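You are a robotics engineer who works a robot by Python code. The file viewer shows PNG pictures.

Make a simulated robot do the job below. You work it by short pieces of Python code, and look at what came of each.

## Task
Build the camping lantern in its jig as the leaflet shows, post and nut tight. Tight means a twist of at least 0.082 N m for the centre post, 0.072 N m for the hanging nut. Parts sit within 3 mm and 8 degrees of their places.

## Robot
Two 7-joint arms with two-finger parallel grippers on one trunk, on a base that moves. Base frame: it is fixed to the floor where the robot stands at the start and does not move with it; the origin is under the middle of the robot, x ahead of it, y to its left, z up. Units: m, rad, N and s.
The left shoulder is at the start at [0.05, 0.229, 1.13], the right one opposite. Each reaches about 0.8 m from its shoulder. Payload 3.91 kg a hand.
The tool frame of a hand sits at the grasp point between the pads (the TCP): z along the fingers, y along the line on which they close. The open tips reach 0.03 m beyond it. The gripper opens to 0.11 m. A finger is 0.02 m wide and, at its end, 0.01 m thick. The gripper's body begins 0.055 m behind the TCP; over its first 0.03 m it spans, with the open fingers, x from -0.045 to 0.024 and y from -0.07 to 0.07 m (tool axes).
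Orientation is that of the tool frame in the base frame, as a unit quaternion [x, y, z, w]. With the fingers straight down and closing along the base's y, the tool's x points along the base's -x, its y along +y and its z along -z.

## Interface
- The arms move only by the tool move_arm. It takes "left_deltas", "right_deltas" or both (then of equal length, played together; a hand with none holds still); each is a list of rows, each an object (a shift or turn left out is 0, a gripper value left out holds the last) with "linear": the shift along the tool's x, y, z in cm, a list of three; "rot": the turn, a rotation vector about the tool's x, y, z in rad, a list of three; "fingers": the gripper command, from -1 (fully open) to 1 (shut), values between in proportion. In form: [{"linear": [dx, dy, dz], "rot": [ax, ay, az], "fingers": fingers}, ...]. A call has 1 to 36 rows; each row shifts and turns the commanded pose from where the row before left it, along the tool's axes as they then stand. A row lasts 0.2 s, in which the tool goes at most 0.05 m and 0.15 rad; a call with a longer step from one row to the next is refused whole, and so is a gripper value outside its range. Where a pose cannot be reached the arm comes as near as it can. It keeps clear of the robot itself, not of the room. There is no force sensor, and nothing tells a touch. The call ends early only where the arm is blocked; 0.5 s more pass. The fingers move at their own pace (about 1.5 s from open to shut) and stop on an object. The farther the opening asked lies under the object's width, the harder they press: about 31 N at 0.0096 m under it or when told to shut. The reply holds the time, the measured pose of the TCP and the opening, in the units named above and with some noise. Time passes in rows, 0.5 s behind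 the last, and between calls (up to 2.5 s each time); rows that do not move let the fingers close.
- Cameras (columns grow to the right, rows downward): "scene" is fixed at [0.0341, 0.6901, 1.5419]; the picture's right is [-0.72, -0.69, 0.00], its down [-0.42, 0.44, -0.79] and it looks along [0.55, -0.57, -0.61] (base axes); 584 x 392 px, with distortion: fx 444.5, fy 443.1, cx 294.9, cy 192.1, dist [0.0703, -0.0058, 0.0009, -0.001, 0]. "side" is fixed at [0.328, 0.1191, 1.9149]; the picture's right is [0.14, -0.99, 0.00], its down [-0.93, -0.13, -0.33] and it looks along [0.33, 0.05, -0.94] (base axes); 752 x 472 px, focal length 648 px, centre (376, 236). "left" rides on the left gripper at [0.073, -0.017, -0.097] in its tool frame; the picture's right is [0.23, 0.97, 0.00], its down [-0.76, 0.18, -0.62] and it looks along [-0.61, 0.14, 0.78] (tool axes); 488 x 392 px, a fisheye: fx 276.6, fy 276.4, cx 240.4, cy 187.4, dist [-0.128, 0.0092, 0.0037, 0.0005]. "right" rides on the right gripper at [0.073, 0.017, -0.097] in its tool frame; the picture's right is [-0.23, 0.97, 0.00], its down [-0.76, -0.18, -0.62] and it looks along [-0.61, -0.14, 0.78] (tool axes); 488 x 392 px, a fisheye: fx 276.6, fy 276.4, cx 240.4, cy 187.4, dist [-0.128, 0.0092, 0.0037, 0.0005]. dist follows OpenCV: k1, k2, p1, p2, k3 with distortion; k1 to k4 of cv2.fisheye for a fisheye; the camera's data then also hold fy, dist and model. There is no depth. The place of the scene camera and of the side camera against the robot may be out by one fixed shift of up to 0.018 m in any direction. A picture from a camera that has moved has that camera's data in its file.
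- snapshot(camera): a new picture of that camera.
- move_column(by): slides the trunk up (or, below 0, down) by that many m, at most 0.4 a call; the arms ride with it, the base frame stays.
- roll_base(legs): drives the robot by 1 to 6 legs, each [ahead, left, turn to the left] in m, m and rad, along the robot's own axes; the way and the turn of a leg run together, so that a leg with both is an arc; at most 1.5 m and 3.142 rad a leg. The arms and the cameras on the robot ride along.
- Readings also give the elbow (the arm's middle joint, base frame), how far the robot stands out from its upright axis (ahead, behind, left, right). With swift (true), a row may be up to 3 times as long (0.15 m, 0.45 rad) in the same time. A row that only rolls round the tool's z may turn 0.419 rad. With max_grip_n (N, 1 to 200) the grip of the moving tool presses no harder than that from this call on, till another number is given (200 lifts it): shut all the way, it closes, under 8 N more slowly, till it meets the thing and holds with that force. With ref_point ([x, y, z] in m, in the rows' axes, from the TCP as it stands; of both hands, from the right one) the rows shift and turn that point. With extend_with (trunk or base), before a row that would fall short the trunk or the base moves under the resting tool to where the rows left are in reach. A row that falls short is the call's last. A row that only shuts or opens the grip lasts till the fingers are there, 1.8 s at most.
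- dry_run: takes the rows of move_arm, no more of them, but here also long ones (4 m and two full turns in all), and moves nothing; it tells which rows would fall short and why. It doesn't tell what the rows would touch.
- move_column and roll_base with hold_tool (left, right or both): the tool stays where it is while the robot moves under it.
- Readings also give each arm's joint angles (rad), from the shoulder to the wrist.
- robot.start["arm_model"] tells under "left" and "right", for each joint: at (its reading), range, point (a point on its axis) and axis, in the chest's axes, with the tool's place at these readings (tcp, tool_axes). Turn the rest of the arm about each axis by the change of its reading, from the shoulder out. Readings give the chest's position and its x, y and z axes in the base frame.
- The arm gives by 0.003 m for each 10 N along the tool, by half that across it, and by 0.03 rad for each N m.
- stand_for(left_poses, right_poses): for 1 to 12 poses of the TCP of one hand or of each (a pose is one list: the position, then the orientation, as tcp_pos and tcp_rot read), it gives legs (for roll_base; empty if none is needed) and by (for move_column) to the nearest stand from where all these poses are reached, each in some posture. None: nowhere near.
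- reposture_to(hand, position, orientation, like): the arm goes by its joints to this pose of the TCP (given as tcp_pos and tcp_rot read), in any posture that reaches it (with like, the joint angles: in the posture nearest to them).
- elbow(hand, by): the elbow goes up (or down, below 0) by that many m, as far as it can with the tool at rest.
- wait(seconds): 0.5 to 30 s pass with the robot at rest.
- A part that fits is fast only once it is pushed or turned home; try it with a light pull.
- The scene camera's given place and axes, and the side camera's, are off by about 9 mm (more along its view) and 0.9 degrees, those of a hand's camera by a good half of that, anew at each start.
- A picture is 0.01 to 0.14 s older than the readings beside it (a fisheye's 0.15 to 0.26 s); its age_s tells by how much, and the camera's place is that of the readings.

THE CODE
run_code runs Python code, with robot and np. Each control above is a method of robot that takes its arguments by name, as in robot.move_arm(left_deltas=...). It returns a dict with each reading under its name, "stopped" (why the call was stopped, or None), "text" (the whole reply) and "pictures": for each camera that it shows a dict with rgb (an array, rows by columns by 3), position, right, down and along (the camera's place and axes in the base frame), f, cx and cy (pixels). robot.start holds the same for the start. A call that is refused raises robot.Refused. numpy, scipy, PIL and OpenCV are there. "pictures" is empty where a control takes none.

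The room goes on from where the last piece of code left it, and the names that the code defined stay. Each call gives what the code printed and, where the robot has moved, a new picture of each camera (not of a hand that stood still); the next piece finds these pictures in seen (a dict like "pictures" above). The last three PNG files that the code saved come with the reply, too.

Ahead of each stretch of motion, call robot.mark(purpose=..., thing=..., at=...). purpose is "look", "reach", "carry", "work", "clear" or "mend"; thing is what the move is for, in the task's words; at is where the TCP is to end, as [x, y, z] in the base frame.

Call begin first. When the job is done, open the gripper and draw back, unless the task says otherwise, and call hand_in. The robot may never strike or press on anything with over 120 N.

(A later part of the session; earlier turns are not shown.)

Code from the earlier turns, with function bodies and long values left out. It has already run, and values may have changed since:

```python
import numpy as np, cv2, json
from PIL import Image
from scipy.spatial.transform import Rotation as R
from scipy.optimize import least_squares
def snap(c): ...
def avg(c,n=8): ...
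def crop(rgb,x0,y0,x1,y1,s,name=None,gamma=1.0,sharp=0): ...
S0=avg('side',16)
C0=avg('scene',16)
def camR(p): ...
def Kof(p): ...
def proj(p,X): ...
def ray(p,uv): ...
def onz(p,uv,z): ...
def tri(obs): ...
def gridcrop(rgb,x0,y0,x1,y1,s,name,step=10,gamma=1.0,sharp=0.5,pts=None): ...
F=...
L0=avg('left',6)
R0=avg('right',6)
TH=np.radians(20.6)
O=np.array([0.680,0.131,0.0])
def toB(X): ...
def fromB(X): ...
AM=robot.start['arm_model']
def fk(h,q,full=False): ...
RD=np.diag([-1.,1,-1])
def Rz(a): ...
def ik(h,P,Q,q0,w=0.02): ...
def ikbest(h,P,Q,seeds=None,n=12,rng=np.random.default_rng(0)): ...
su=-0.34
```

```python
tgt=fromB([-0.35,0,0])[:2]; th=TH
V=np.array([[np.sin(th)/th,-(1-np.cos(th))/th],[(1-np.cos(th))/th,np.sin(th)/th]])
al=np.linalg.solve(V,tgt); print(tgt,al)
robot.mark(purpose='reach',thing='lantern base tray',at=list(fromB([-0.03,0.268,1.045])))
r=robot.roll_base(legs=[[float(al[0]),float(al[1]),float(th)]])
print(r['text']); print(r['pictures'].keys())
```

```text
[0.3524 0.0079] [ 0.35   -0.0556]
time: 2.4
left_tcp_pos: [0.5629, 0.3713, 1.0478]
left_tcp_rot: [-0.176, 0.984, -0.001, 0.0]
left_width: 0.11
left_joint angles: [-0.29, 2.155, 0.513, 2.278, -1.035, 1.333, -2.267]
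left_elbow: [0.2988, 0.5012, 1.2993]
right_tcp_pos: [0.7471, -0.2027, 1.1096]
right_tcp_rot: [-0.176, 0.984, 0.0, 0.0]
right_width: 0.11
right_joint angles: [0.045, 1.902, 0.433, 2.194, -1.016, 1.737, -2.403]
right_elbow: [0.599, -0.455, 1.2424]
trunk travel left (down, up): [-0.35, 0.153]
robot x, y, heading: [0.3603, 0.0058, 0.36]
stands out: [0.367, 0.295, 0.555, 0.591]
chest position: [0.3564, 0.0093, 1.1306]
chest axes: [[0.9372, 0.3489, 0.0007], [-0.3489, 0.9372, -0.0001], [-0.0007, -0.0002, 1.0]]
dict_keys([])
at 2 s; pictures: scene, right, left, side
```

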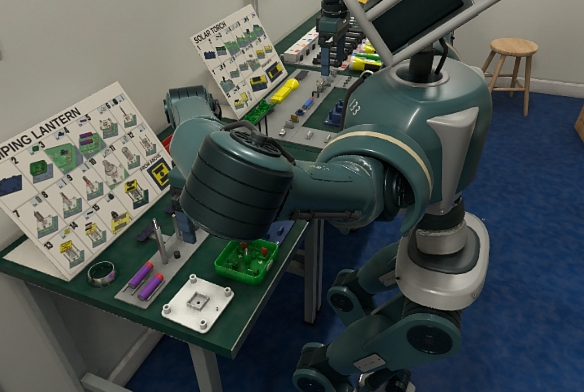

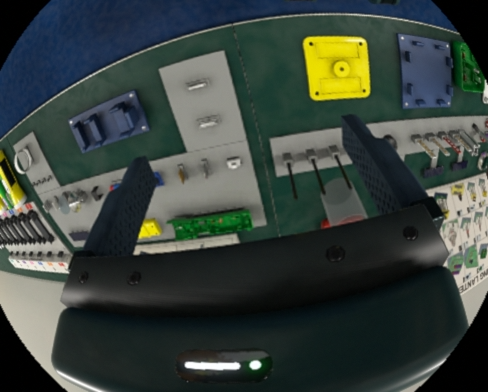

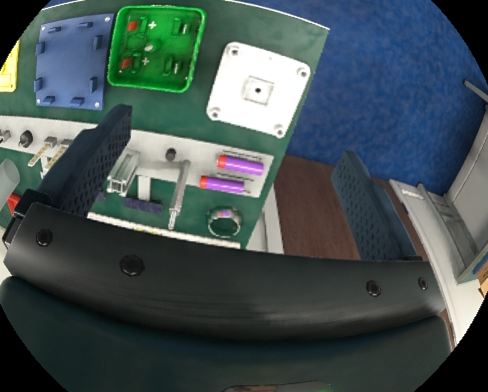

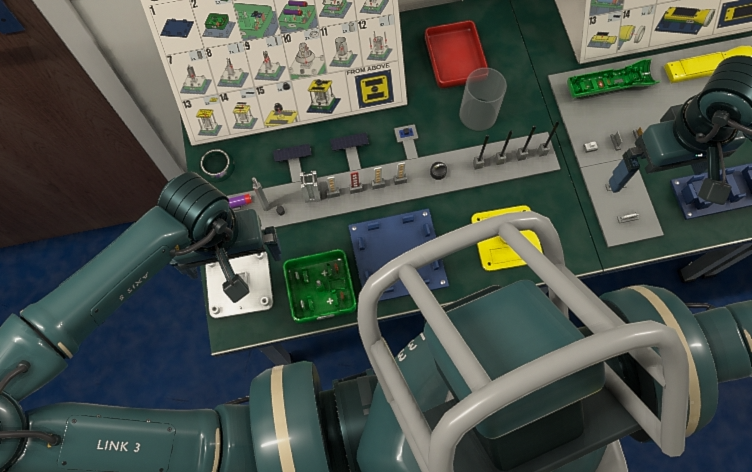

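```python
rs=[];cs=[]
for i in range(6):
    r=robot.wait(seconds=0.5); rs.append(r); p=snap('left'); q=snap('right'); cs.append((p,q))
    print(r['time'],r['left_tcp_pos'],r['left_tcp_rot'],p['position'],p['along'],p['right'],q['position'],r['chest position'],r['left_joint angles'])
```

```text
2.9 [0.5634, 0.3705, 1.0478] [-0.176, 0.984, -0.001, 0.0] [0.5007 0.3309 1.1435] [ 0.5213  0.3413 -0.7822] [-0.5499  0.8352 -0.0021] [ 0.6737 -0.2122  1.2077] [0.3572, 0.0096, 1.1302] [-0.29, 2.155, 0.513, 2.278, -1.035, 1.333, -2.267]
3.4 [0.5634, 0.3705, 1.0479] [-0.176, 0.984, -0.001, 0.0] [0.5007 0.3309 1.1435] [ 0.5214  0.3413 -0.7822] [-0.55    0.8352 -0.0022] [ 0.6737 -0.2122  1.2077] [0.3573, 0.0096, 1.1302] [-0.29, 2.155, 0.513, 2.278, -1.035, 1.333, -2.267]
3.9 [0.5634, 0.3705, 1.0478] [-0.176, 0.984, -0.001, 0.0] [0.5007 0.3309 1.1435] [ 0.5214  0.3413 -0.7822] [-0.55    0.8352 -0.0022] [ 0.6737 -0.2122  1.2078] [0.3573, 0.0096, 1.1302] [-0.29, 2.154, 0.513, 2.278, -1.035, 1.333, -2.267]
4.5 [0.5634, 0.3705, 1.0479] [-0.176, 0.984, -0.001, 0.0] [0.5007 0.3309 1.1435] [ 0.5214  0.3413 -0.7822] [-0.55    0.8352 -0.0023] [ 0.6737 -0.2122  1.2078] [0.3573, 0.0096, 1.1302] [-0.29, 2.154, 0.513, 2.278, -1.035, 1.333, -2.267]
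5.0 [0.5634, 0.3705, 1.0479] [-0.176, 0.984, -0.001, 0.0] [0.5007 0.3309 1.1435] [ 0.5214  0.3413 -0.7822] [-0.55    0.8352 -0.0022] [ 0.6737 -0.2122  1.2078] [0.3573, 0.0096, 1.1302] [-0.29, 2.155, 0.513, 2.278, -1.035, 1.333, -2.267]
5.5 [0.5634, 0.3705, 1.0479] [-0.176, 0.984, -0.001, 0.0] [0.5007 0.3309 1.1435] [ 0.5214  0.3413 -0.7822] [-0.55    0.8352 -0.0022] [ 0.6737 -0.2122  1.2078] [0.3573, 0.0096, 1.1302] [-0.29, 2.155, 0.513, 2.278, -1.035, 1.333, -2.267]
at 5 s; pictures: scene, side
```

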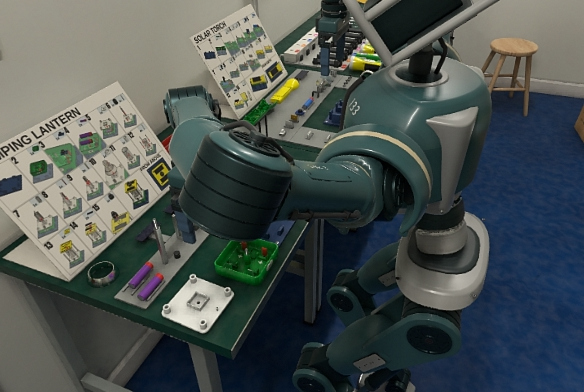

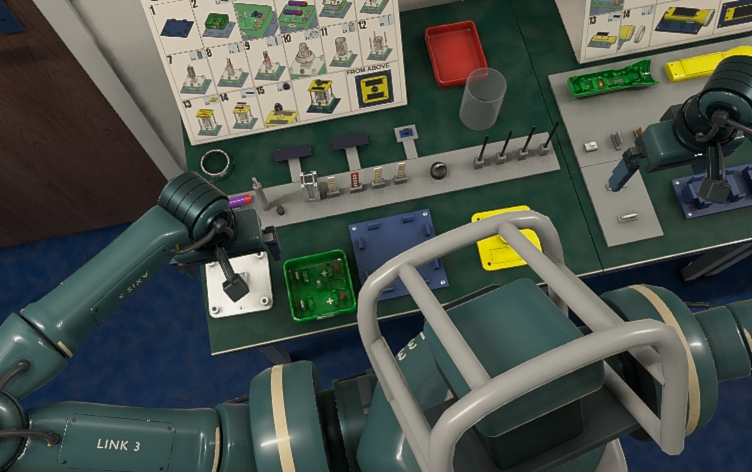

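```python
DB=[]
last=r
def cap(h,tag,n=4):
    p=avg(h,n); p['hand']=h; p['tag']=tag; p['id']=len(DB)
    p['rd']={k:v for k,v in last.items() if k not in('pictures','text')}
    DB.append(p); return p
def view(p,center,dist_span,name=None,up=None,size=900,gamma=0.8,sharp=0.6):
    # virtual pinhole picture aimed at a bench point, upright
    c=fromB(center); d=c-p['position']; L=np.linalg.norm(d); z=d/L
    up=np.array([0,0,1.]) if up is None else up
    x=np.cross(z,up); x/=np.linalg.norm(x); y=np.cross(z,x)
    g=(np.arange(size)-size/2)/size*dist_span
    X=c+g[None,:,None]*x+g[:,None,None]*y
    uv=proj(p,X.reshape(-1,3)).reshape(size,size,2).astype(np.float32)
    a=cv2.remap(np.asarray(p['rgb'],np.float32),uv[...,0],uv[...,1],cv2.INTER_LANCZOS4)
    a=(255*(np.clip(a,0,255)/255)**gamma).astype(np.uint8)
    if name: Image.fromarray(a).save(name)
    return a
pL=cap('left','stand'); pR=cap('right','stand')
gridcrop(pL['rgb'],0,0,330,250,5,'a.png',step=20,gamma=0.85)
gridcrop(pR['rgb'],250,10,488,250,6,'b.png',step=20,gamma=0.7)
```

```text
at 5 s; pictures: a.png, b.png
```

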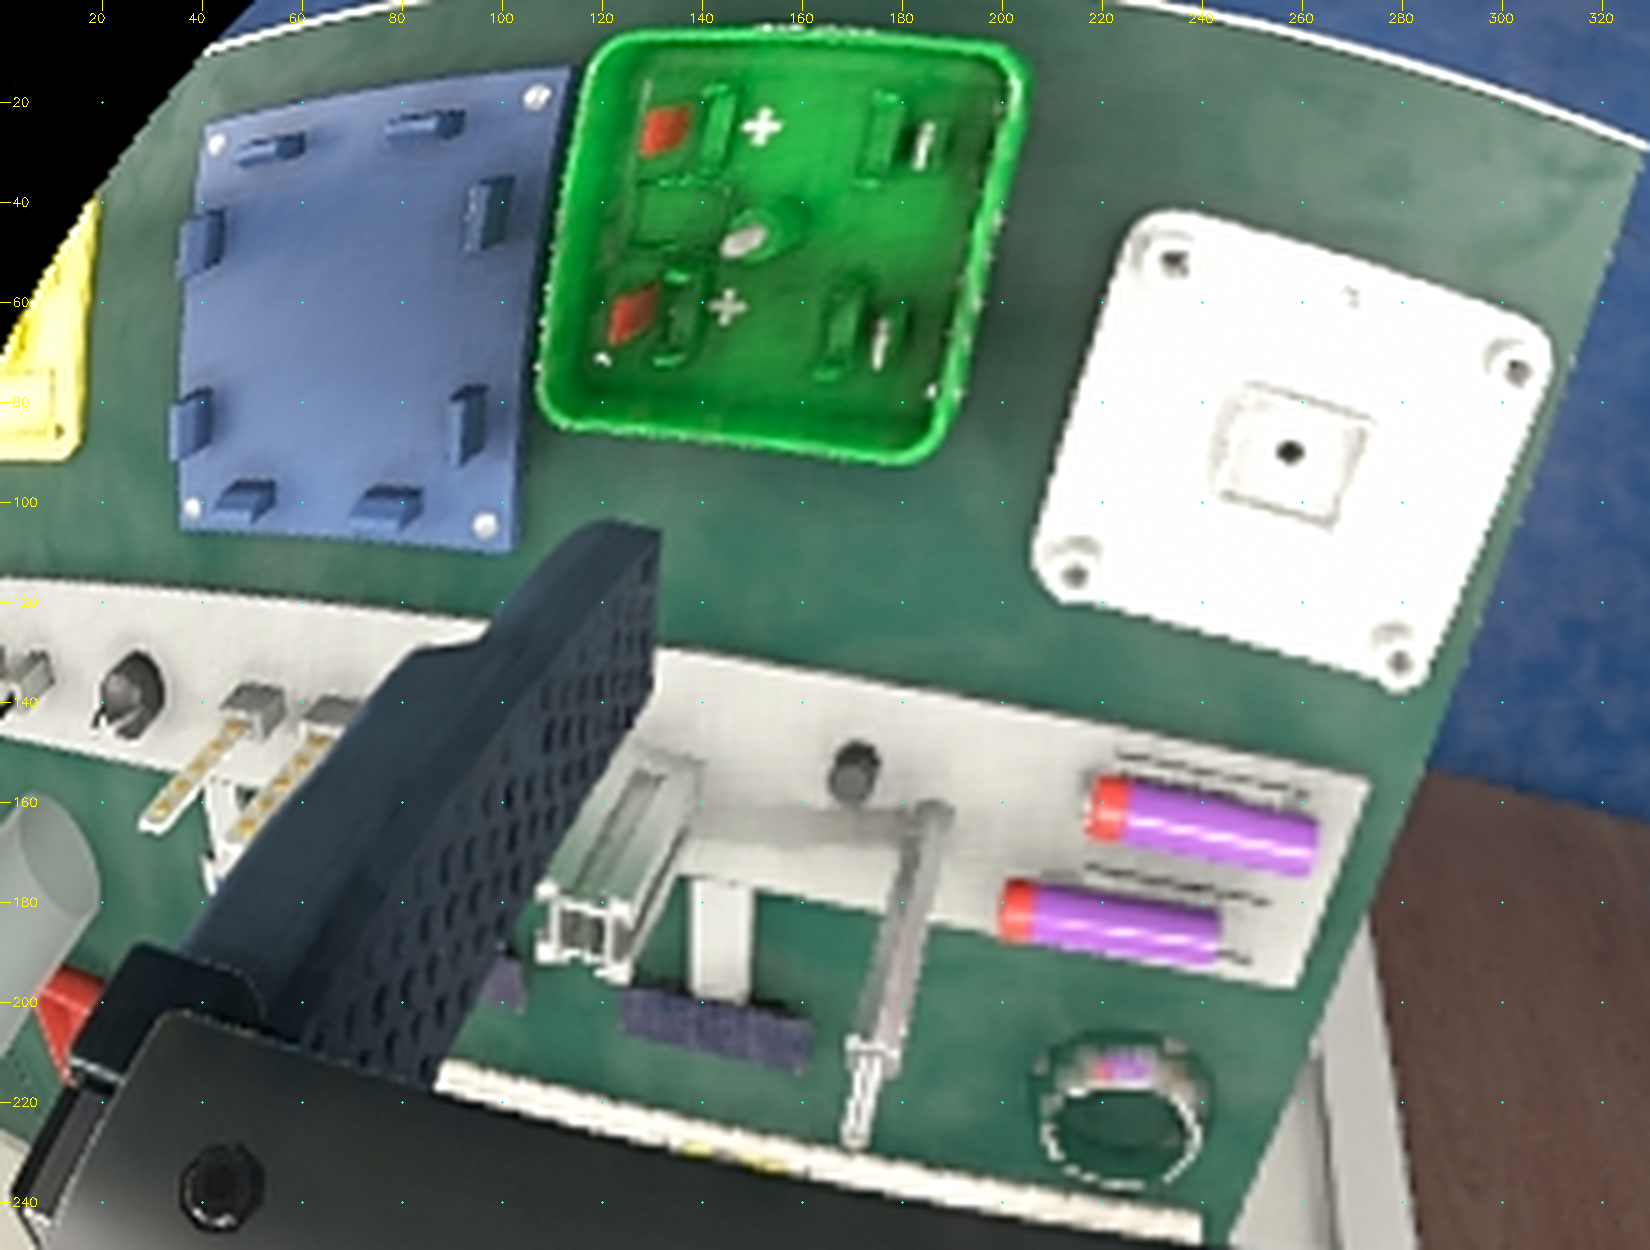

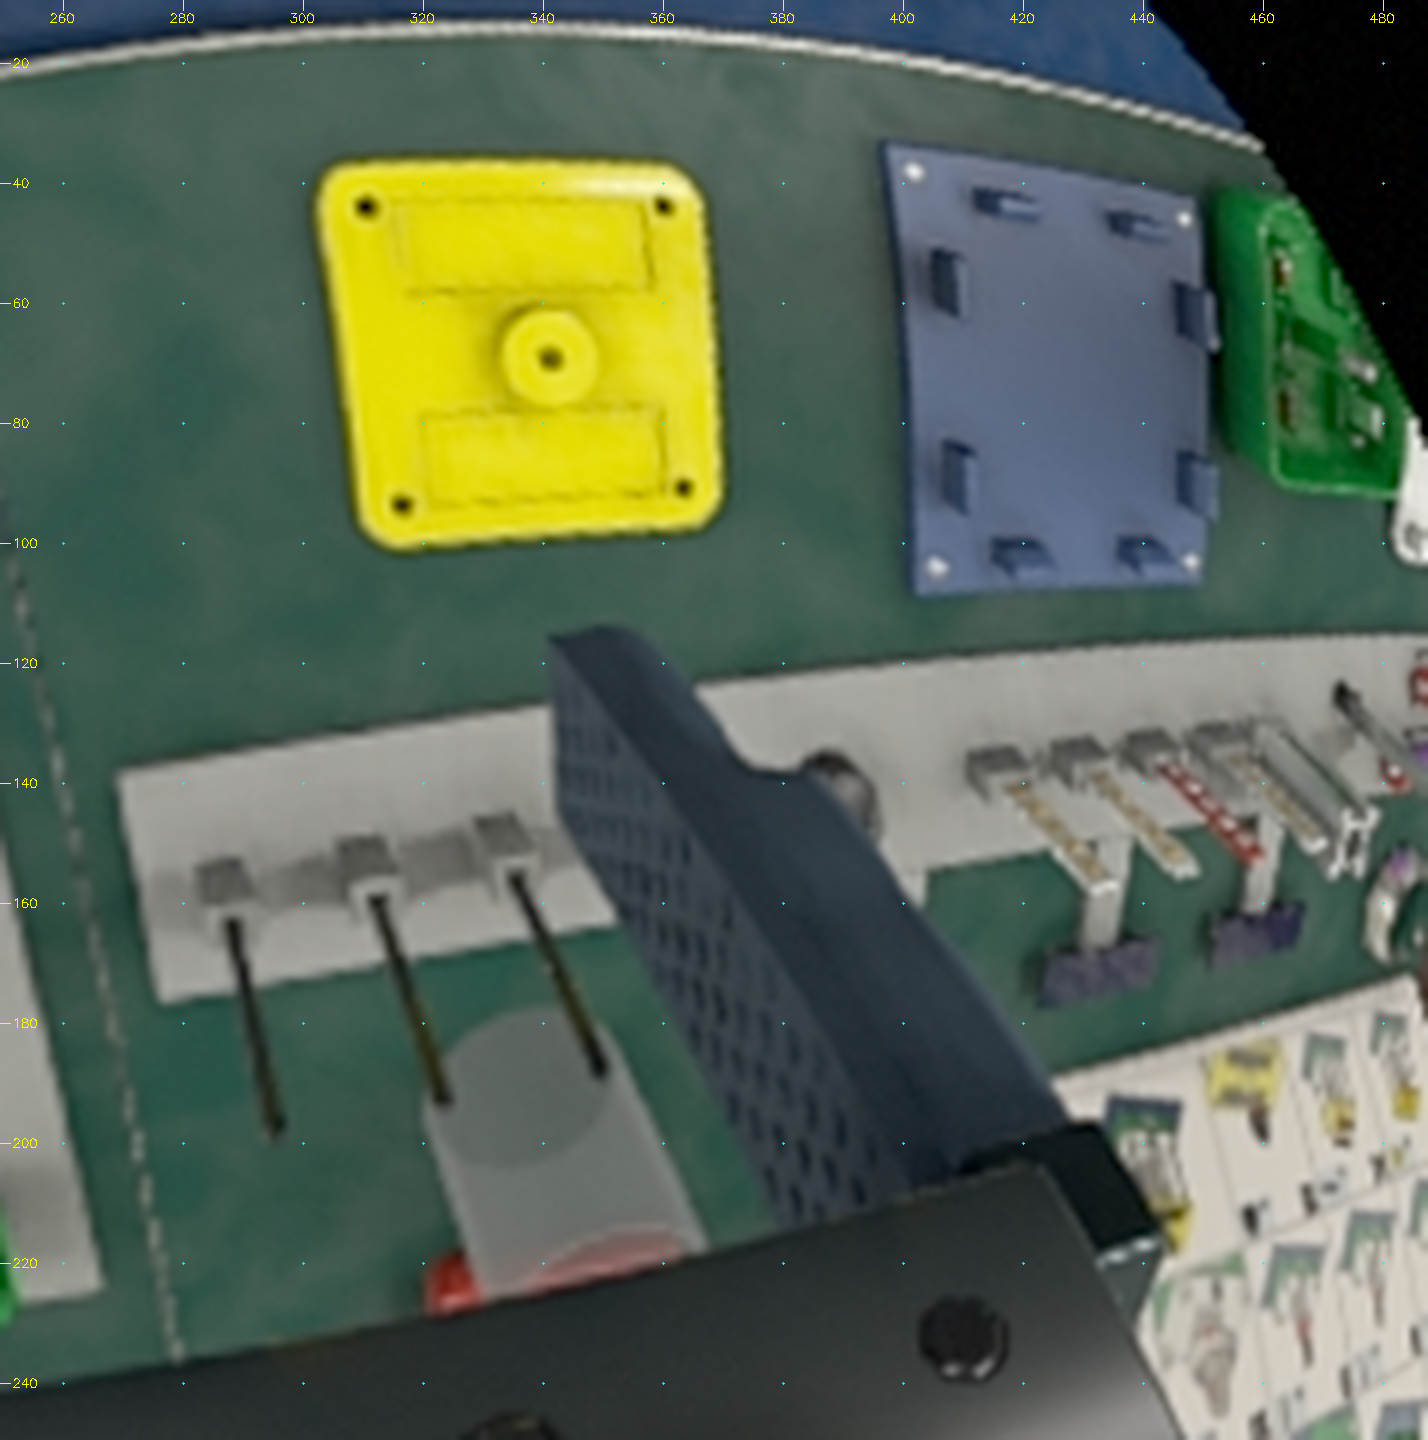

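```python
def nomMount(h):
    s=1 if h=='left' else -1
    pos=np.array([0.073,-0.0168*s,-0.097]); al=-pos/np.linalg.norm(pos); rt=np.array([0.0168*s,0.073,0]); rt/=np.linalg.norm(rt); dn=np.cross(al,rt)
    return pos,np.array([rt,dn,al])
for h,p in (('left',pL),('right',pR)):
    Q=R.from_quat(p['rd'][h+'_tcp_rot']).as_matrix(); print(h,nomMount(h)[1],camR(p)@Q, (p['position']-p['rd'][h+'_tcp_pos'])@Q)
def toolcam(h,mount=None):
    pos,M=mount or nomMount(h); q={k:pL[k] for k in('f','fy','cx','cy','dist','model')}
    q.update(position=pos,right=M[0],down=M[1],along=M[2]); return q
fp=[[sx*0.01,sy*y,z] for sx in(1,-1) for sy in (1,-1) for y in (0.055,0.065) for z in (0.03,0.0,-0.03)]
gridcrop(pL['rgb'],10,90,450,280,4,'a.png',step=20,gamma=0.6,pts=proj(toolcam('left'),fp))
gridcrop(pR['rgb'],40,90,480,280,4,'b.png',step=20,gamma=0.5,pts=proj(toolcam('right'),fp))
```

```text
left [[ 0.2243  0.9745  0.    ]
 [-0.7713  0.1775 -0.6112]
 [-0.5956  0.1371  0.7915]] [[ 0.2264  0.974   0.0004]
 [-0.7613  0.1772 -0.6238]
 [-0.6076  0.1409  0.7816]] [ 0.0726 -0.0156 -0.0955]
right [[-0.2243  0.9745  0.    ]
 [-0.7713 -0.1775 -0.6112]
 [-0.5956 -0.1371  0.7915]] [[-0.2251  0.9743  0.0008]
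 [-0.7621 -0.1755 -0.6232]
 [-0.6071 -0.1408  0.782 ]] [ 0.0736  0.0161 -0.0981]
at 5 s; pictures: a.png, b.png
```

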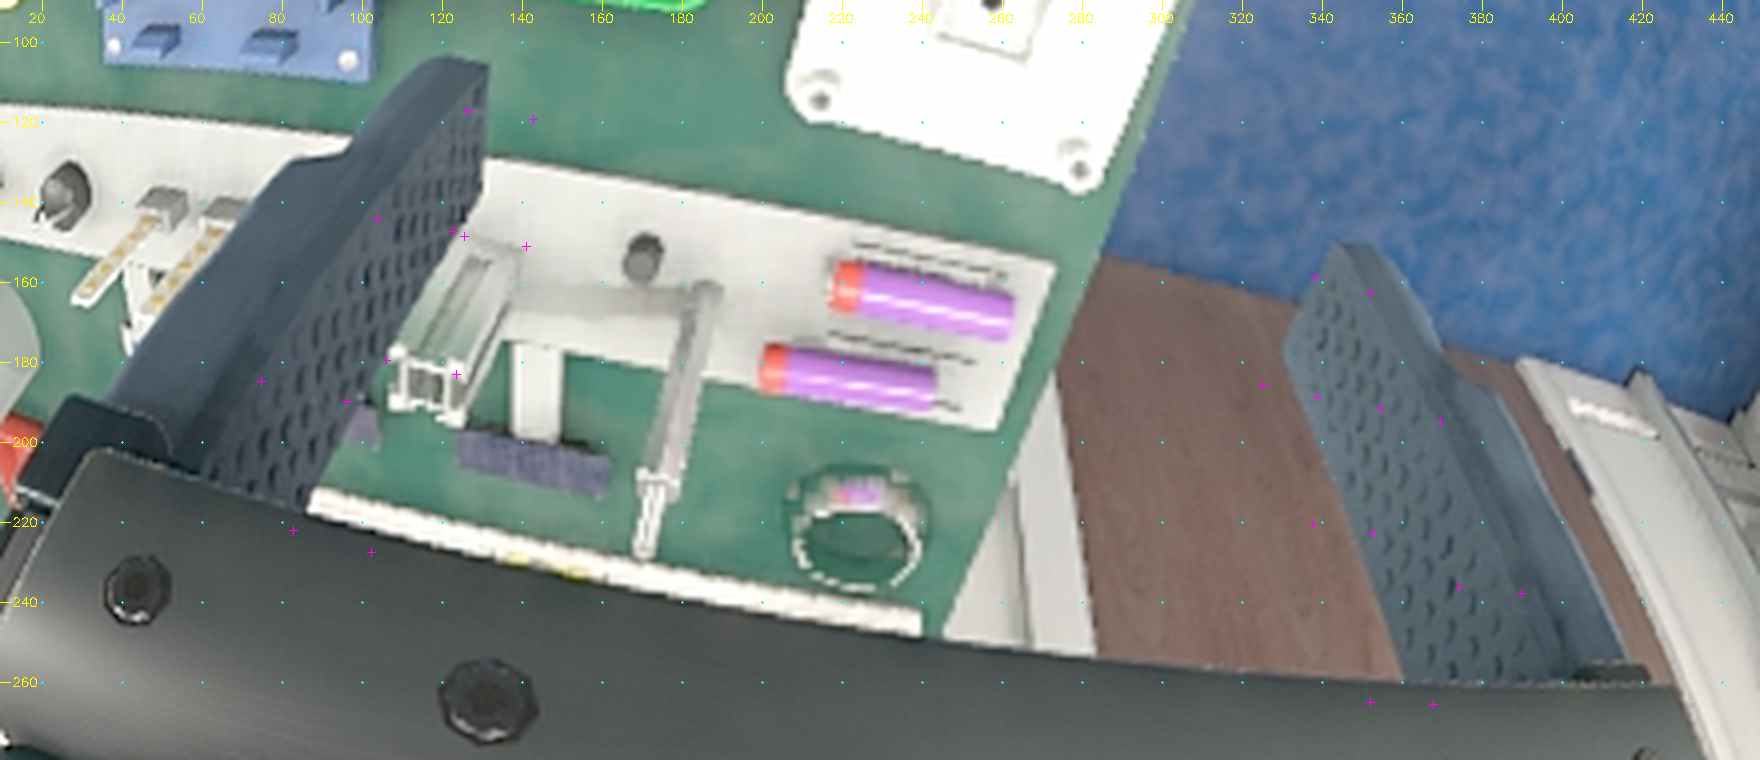

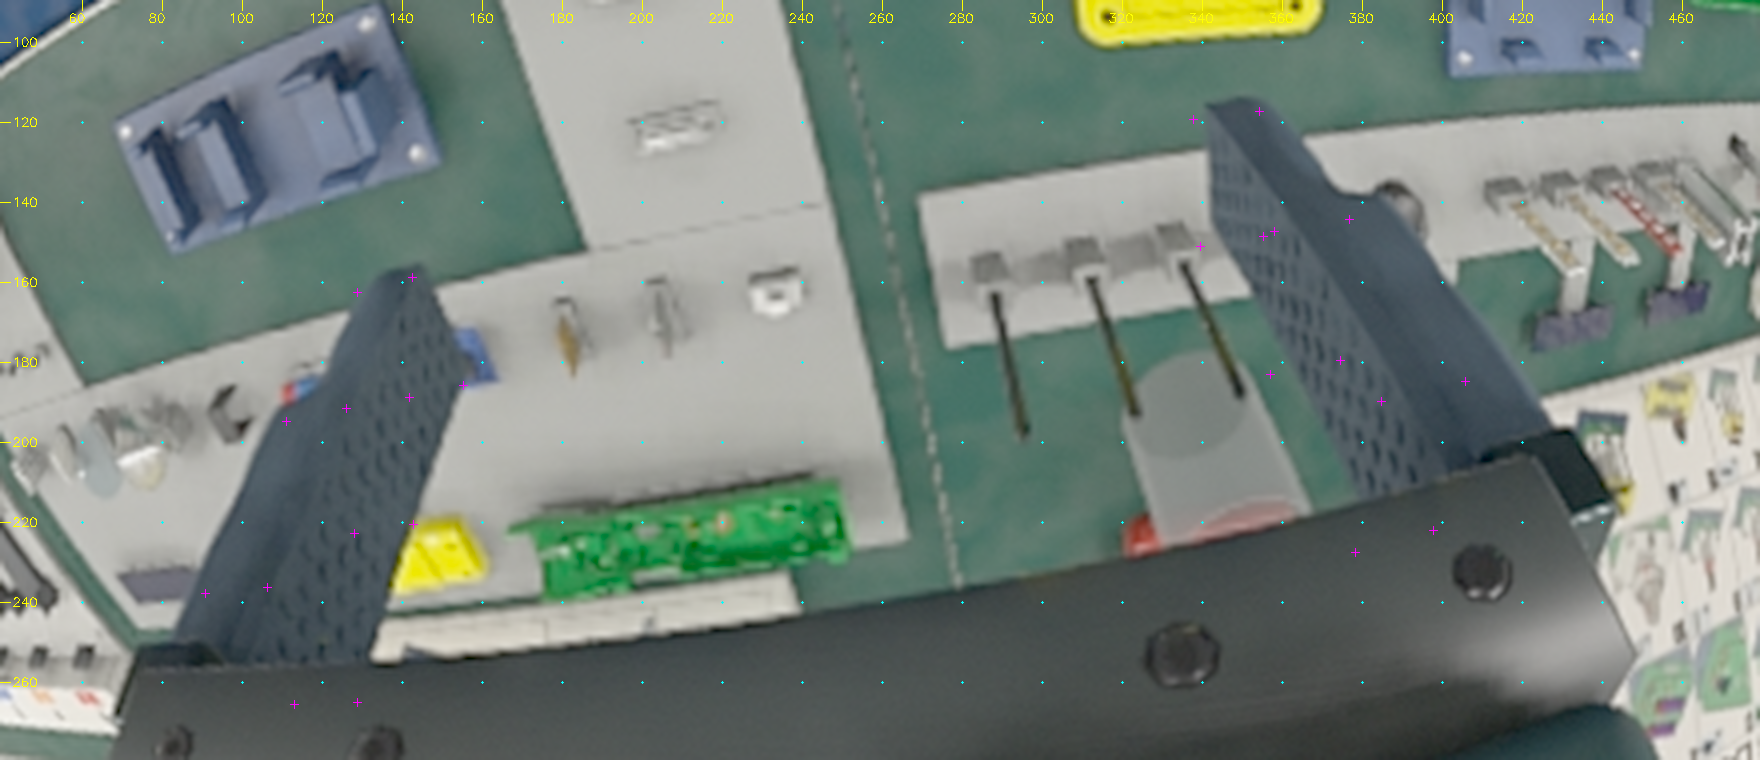

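```python
def chest():
    return np.array(last['chest position']),np.array(last['chest axes']).T
RB=Rz(TH)
def Qof(yaw=0,tilt=0,side=0):
    # bench-frame tool orientation: yaw (deg, ccw from above), tilt of the fingers away from the camera side, side tilt
    return Rz(np.radians(yaw))@RD@R.from_euler('y',-np.radians(tilt)).as_matrix()@R.from_euler('x',np.radians(side)).as_matrix()
def toChest(P,Q):
    c,A=chest(); return A.T@(fromB(P)-c),A.T@RB@Q
def fkB(h,q):
    c,A=chest(); P,Q,pts=fk(h,q,True); return toB(c+A@P),RB.T@A@Q,toB(c+pts@A.T)
qB=np.array([1.4,0.4,-1.7,1.8,1.35,-1.4,1.3])
o=ikbest('left',*toChest([-0.03,0.203,1.02],Qof(0)),seeds=[qB]); qL=o[0][1]; print(o)
q0=np.array(last['left_joint angles'])
for s in np.linspace(0,1,11):
    P,Q,pts=fkB('left',q0+(qL-q0)*s); print(round(s,1),P,Q[:,2],pts[3])
print(Qof(90,20))
```

```text
[(np.float64(0.0003727537632806019), array([ 1.9745,  1.0396, -1.6925,  2.3327,  1.8745, -1.596 ,  1.2875]), np.float64(4.0655288127566895e-06))]
0.0 [-0.025   0.2656  1.0465] [-0.0006 -0.0019 -1.    ] [-0.2254  0.4817  1.2969]
0.1 [-0.022   0.2206  1.072 ] [ 0.0806 -0.4635 -0.8824] [-0.2649  0.502   1.275 ]
0.2 [0.0013 0.1924 1.1265] [ 0.2642 -0.7817 -0.5649] [-0.2915  0.5182  1.2429]
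0.3 [0.0348 0.1963 1.1869] [ 0.4746 -0.8609 -0.1831] [-0.3029  0.5298  1.2059]
0.4 [0.0713 0.2236 1.2245] [ 0.6642 -0.7423  0.0882] [-0.2985  0.5368  1.17  ]
0.5 [0.1062 0.2482 1.2235] [ 0.813  -0.5646  0.1421] [-0.28    0.5388  1.1407]
0.6 [0.1304 0.2478 1.1876] [ 0.8901 -0.4554 -0.0168] [-0.2508  0.5362  1.1227]
0.7 [0.1306 0.2212 1.1328] [ 0.8447 -0.4373 -0.3087] [-0.216   0.5292  1.1191]
0.8 [0.0982 0.1894 1.0762] [ 0.6487 -0.4209 -0.634 ] [-0.181  0.518  1.131]
0.9 [0.0389 0.1793 1.0336] [ 0.3388 -0.2884 -0.8956] [-0.1515  0.5033  1.1577]
1.0 [-0.03   0.203  1.02 ] [-0. -0. -1.] [-0.1323  0.4855  1.1964]
[[-0.     -1.      0.    ]
 [-0.9397  0.      0.342 ]
 [-0.342   0.     -0.9397]]
at 5 s; pictures: none, as the robot has not moved
```

```python
CMD={}; GRIP={'left':-1.0,'right':-1.0}; LOG=[]
def meas(h,r=None):
    r=r or last
    return toB(np.array(r[h+'_tcp_pos'])),RB.T@R.from_quat(r[h+'_tcp_rot']).as_matrix()
def report(h):
    P,Q=meas(h); Pc,Qc=CMD[h]
    print(h,'t',last['time'],'cmd',Pc,'meas-cmd mm',np.round((P-Pc)*1e3,1),'rot mrad',np.round(R.from_matrix(Q@Qc.T).as_rotvec()*1e3,0),'w',last[h+'_width'],'q',last[h+'_joint angles'],'stopped',last['stopped'])
def mark(purpose,thing,P): robot.mark(purpose=purpose,thing=thing,at=[float(x) for x in fromB(P)])
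def repost(h,P,Q,like):
    global last
    last=robot.reposture_to(hand=h,position=[float(x) for x in fromB(P)],orientation=[float(x) for x in R.from_matrix(RB@Q).as_quat()],like=[float(x) for x in like])
    CMD[h]=(np.array(P,float),Q.copy()); report(h); print(last['text'])
_cap=cap
def cap(h,tag,n=4):
    p=_cap(h,tag,n); p['cmd']=CMD.get(h); return p
P=[-0.03,0.203,0.98]
qL=ikbest('left',*toChest(P,Qof(0)),seeds=[qB])[0][1]
mark('reach','lantern base tray',P)
repost('left',P,Qof(0),qL)
p1=cap('left','hover base')
gridcrop(p1['rgb'],40,0,420,260,4,'a.png',step=20,gamma=0.85)
```

```text
left t 10.0 cmd [-0.03   0.203  0.98 ] meas-cmd mm [-0.7  0.4 -0.1] rot mrad [-2.  2.  0.] w 0.11 q [1.754, 1.056, -1.616, 2.367, 1.717, -1.587, 1.314] stopped None
time: 10.0
left_tcp_pos: [0.5797, 0.3106, 0.9799]
left_tcp_rot: [-0.179, 0.984, -0.001, -0.001]
left_width: 0.11
left_joint angles: [1.754, 1.056, -1.616, 2.367, 1.717, -1.587, 1.314]
left_elbow: [0.3931, 0.5444, 1.1616]
right_tcp_pos: [0.7483, -0.2018, 1.1097]
right_tcp_rot: [-0.176, 0.984, 0.0, 0.0]
right_width: 0.11
right_joint angles: [0.045, 1.899, 0.429, 2.199, -1.021, 1.733, -2.402]
right_elbow: [0.5997, -0.4564, 1.2402]
trunk travel left (down, up): [-0.35, 0.153]
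robot x, y, heading: [0.3597, 0.0097, 0.355]
stands out: [0.359, 0.295, 0.547, 0.592]
chest position: [0.3576, 0.0107, 1.1323]
chest axes: [[0.9371, 0.349, 0.0], [-0.349, 0.9371, 0.0], [0.0, 0.0, 1.0]]
at 10 s; pictures: scene, left, side, a.png
```

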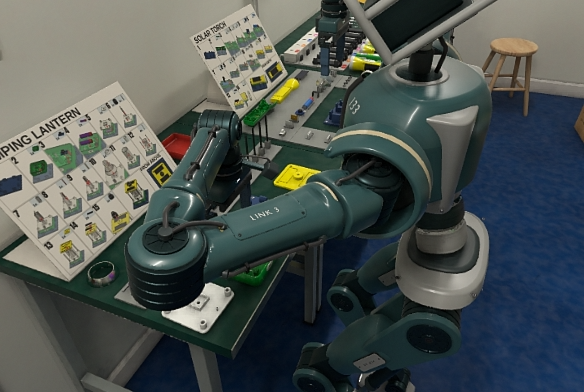

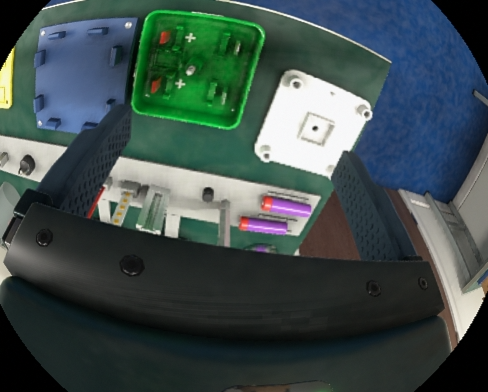

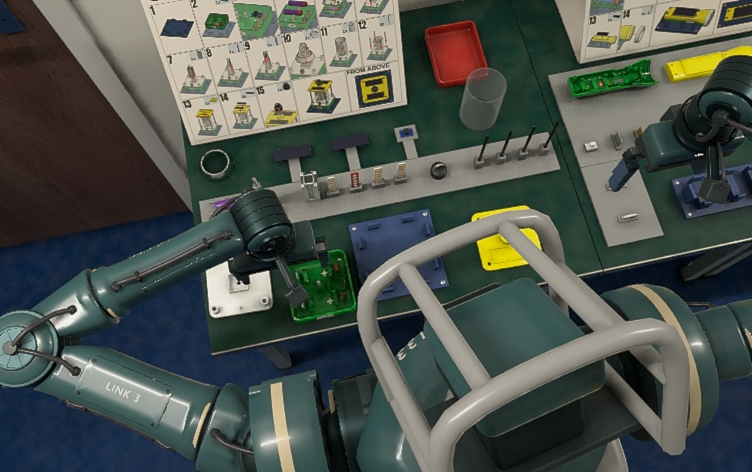

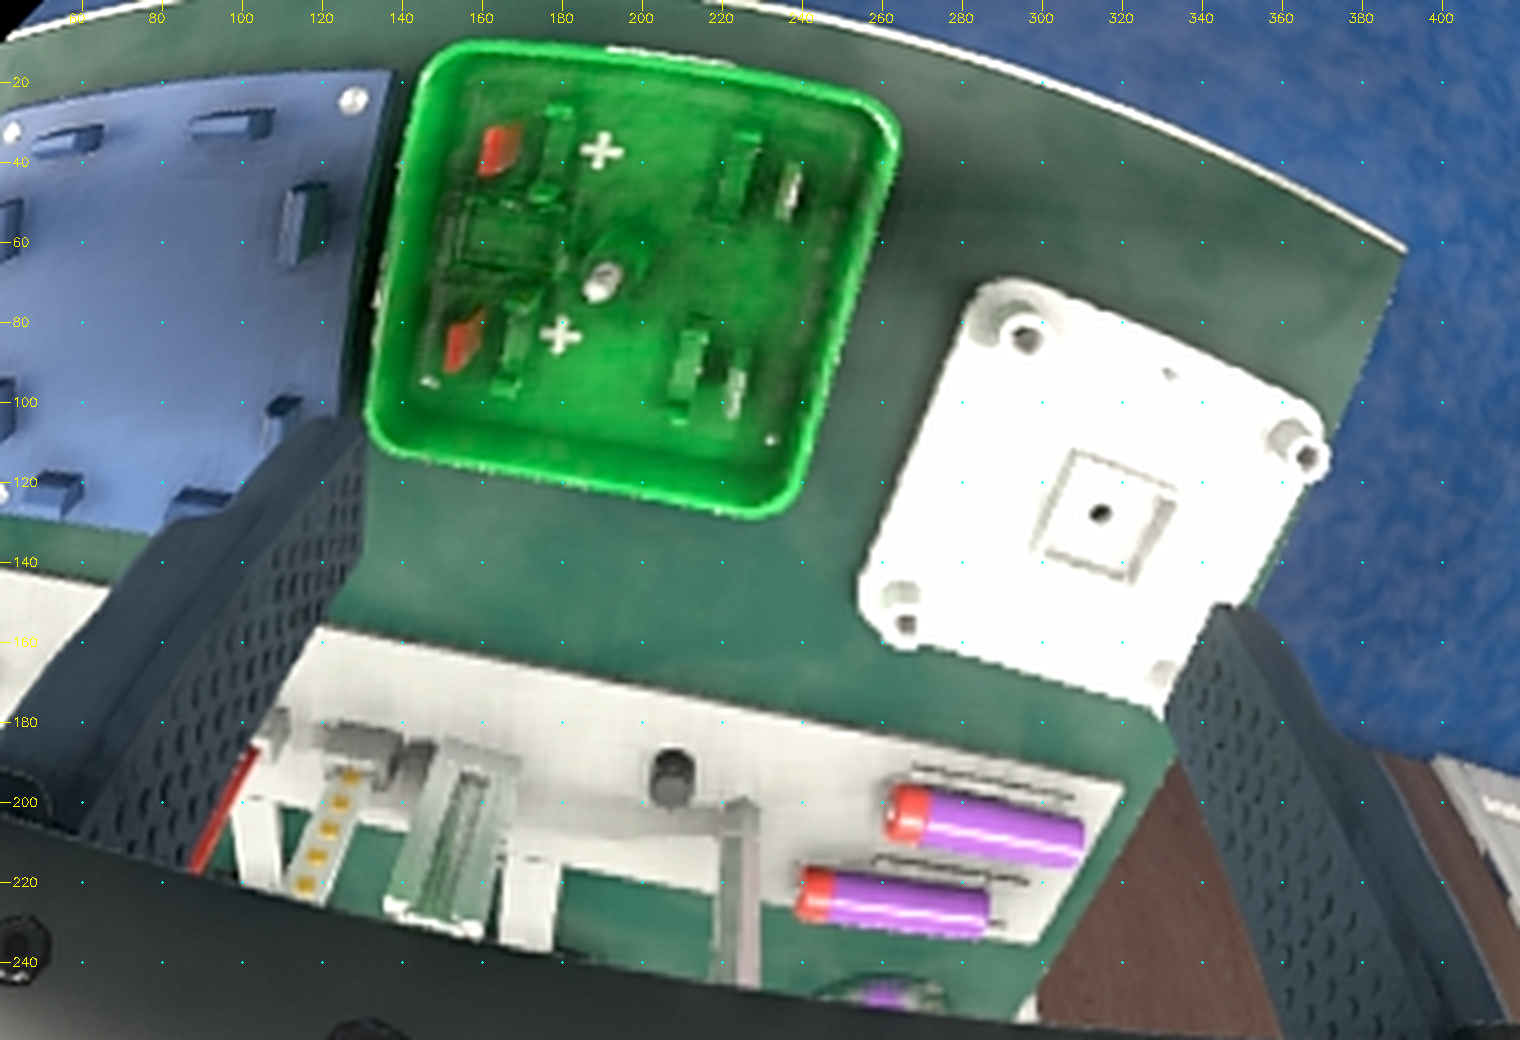

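```python
from scipy.sparse import lil_matrix
NOM={'left':(np.array([0.0730,-0.0168,-0.0968]),np.array([[0.2257,0.9742,0],[-0.7617,0.1764,-0.6235],[-0.6074,0.1407,0.7818]])),
     'right':(np.array([0.0730,0.0168,-0.0968]),np.array([[-0.2257,0.9742,0],[-0.7617,-0.1764,-0.6235],[-0.6074,-0.1407,0.7818]]))}
for h in NOM:
    u,s,vt=np.linalg.svd(NOM[h][1]); NOM[h]=(NOM[h][0],u@vt)
def reg(p,h,tag,rd):
    p['hand']=h;p['tag']=tag;p['id']=len(DB);p['rd']=rd;DB.append(p)
reg(S0,'side','start',None); reg(C0,'scene','start',None); reg(L0,'left','start',robot.start); reg(R0,'right','start',robot.start)
def toolprior(p):
    if 'tp' in p: return p['tp']
    h=p['hand']; pos,M=NOM[h]
    Q1=RB.T@camR(p).T@M; P1=toB(p['position'])-Q1@pos
    P2,Q2=meas(h,p['rd']); Ps=[P1,P2]; Qs=[Q1,Q2]
    if p.get('cmd') is not None and np.linalg.norm(p['cmd'][0]-(P1+P2)/2)<0.003: Ps.append(p['cmd'][0])
    p['tp']=(np.mean(Ps,0),R.from_matrix(Qs).mean().as_matrix()); return p['tp']
CAL={k:np.zeros(6) for k in('left','right','side','scene')}; DV={}; PT={}; TP={}
def mount(h,c=None):
    c=CAL[h] if c is None else c
    return NOM[h][0]+c[:3],NOM[h][1]@R.from_rotvec(c[3:]).as_matrix().T
def toolpose(p,d=None):
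    P,Q=toolprior(p); d=DV.get(p['id'],np.zeros(6)) if d is None else d
    return P+d[:3],R.from_rotvec(d[3:]).as_matrix()@Q
def mk(p,pos,M):
    q={k:p[k] for k in('f','fy','cx','cy','dist','model','rgb') if k in p}; q.update(position=pos,right=M[0],down=M[1],along=M[2]); return q
def cam(p,c=None,d=None):
    h=p['hand']; c=CAL[h] if c is None else c
    if h in('side','scene'):
        return mk(p,toB(p['position'])+c[:3],camR(p)@RB@R.from_rotvec(c[3:]).as_matrix().T)
    pos,M=mount(h,c); P,Q=toolpose(p,d)
    return mk(p,P+Q@pos,M@Q.T)
def tcam(p,c=None): return mk(p,*mount(p['hand'],c))
def blob(p,uv,rad=3.5,sign=1,ch=None,it=3):
    g=np.asarray(p['rgb'],np.float32); g=g.mean(2) if ch is None else g[...,ch]
    uv=np.array(uv,float)
    for i in range(it):
        k=np.arange(-rad,rad+1e-6,0.25); X,Y=np.meshgrid(k,k); m=X**2+Y**2<=rad**2
        a=sign*cv2.remap(g,(uv[0]+X).astype(np.float32),(uv[1]+Y).astype(np.float32),cv2.INTER_LINEAR)
        bg=np.median(a[m&(X**2+Y**2>(rad*.8)**2)]); pk=a[m].max()
        w=np.clip((a-bg)/(pk-bg+1e-6)-0.3,0,0.3)*m
        if w.sum()<1e-6: break
        uv=uv+np.array([(w*X).sum(),(w*Y).sum()])/w.sum()
    return uv
OBS={}  # (view id,name)->(uv,sigma)
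def ob(p,name,uv,s=0.4): OBS[(p['id'],name)]=(np.array(uv,float),s)
def obb(p,name,uv,rad=3.5,sign=1,ch=None,s=0.3):
    q=blob(p,uv,rad,sign,ch); ob(p,name,q,s); return q
for k,(a,b) in F.items():
    if k[:3] in('jig','plu'): obb(S0,k,a,3.2,1,0); obb(C0,k,b,2.6,1,0,0.4 if k!='jigNL' else 1)
    elif k[:3] in('dec','top'): obb(S0,k,a,2.6,-1,1); obb(C0,k,b,2.2,-1,1,0.4)
    elif k[:3] in ('mat','rod','led','lea'): ob(S0,k,a,0.6); ob(C0,k,b,0.6)
for k,uv in dict(jigNR=(43,28.5),jigNL=(107,19),jigFR=(38,101.3),jigFL=(96.6,104.5)).items(): obb(pL,k,uv,3.6,1,0)
for k,uv in dict(plusN=(152,25),plusF=(145.3,61)).items(): obb(pL,k,uv,5,1,0)
for k,uv in dict(deckNR=(234.3,51.5),deckNL=(303,73.6),deckFR=(214.8,114.5),deckFL=(279.6,132),deckC=(257.5,90)).items(): obb(pL,k,uv,3.6,-1,1,0.4)
obb(pL,'topFL',(11.5,85.6),2.4,-1,1,0.4); ob(pL,'matNL',(273.5,155.5),.6); ob(pL,'matFL',(258.6,197.3),.6); ob(pL,'led4',(29.5,164.5),.6)
for k,uv in dict(jigNR=(401.8,38),jigNL=(447,46),jigFR=(405.7,104),jigFL=(448,103)).items(): obb(pR,k,uv,2.6,1,0)
for k,uv in dict(topNR=(310.4,44),topNL=(360,44),topFR=(316.5,93.5),topFL=(363.4,90.8),topC=(341.2,69)).items(): obb(pR,k,uv,3,-1,1)
for k,uv in dict(matNR=(269,138),rod4=(295.6,198.3),rod3=(323.3,193),rod2=(349.5,188.5),led4=(433,157.2),led3=(447,154.8),led2=(458.5,152)).items(): ob(pR,k,uv,0.7)
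for k,uv in dict(jigNR=(42.5,32.6),jigNL=(127.7,24.6)).items(): obb(p1,k,uv,4.2,1,0)
for k,uv in dict(plusN=(189.7,37),plusF=(179.6,83.5)).items(): obb(p1,k,uv,6.5,1,0)
for k,uv in dict(deckNR=(295.7,84),deckNL=(366.3,113.6),deckFR=(266.3,155.6),deckC=(314.7,127.7)).items(): obb(p1,k,uv,4.2,-1,1,0.5)
ob(p1,'matNL',(320.5,195.2),.6); ob(p1,'matFL',(298,235),.7)
obb(L0,'deckC',(284.6,229.5),2.5,-1,1,0.5); obb(L0,'jigNL',(153.8,209),2.8,1,0,0.5)
# tool-fixed features: name ->(pixel left, pixel right); mirrored in y
TOBS=[]
for h,p,lst in (('left',pL,[('s1',-1,(43.7,237),6),('s2',-1,(131.7,264.8),7),('s2',1,(373.7,288.3),6),('s1',1,(423,283.5),4)]),('right',pR,[('s1',-1,(83,277),4),('s2',-1,(134,277.5),5),('s2',1,(335,253.3),7),('s1',1,(410,232.7),6)])):
    for n,sy,uv,rad in lst: TOBS.append((p,n,sy,np.array(uv,float),0,0.7))
gridcrop(pL['rgb'],20,215,440,305,4,'a.png',step=20,gamma=0.5,pts=[t[3] for t in TOBS if t[0] is pL])
gridcrop(pR['rgb'],40,215,460,305,4,'b.png',step=20,gamma=0.4,pts=[t[3] for t in TOBS if t[0] is pR])
a=np.vstack([np.hstack([crop(pL['rgb'],100,95,150,155,12,gamma=.6),crop(pL['rgb'],320,140,370,200,12,gamma=.6)]),np.hstack([crop(pR['rgb'],115,145,165,205,12,gamma=.5),crop(pR['rgb'],330,105,380,165,12,gamma=.5)])])
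Image.fromarray(a).save('c.png')
```

```text
at 10 s; pictures: a.png, b.png, c.png
```

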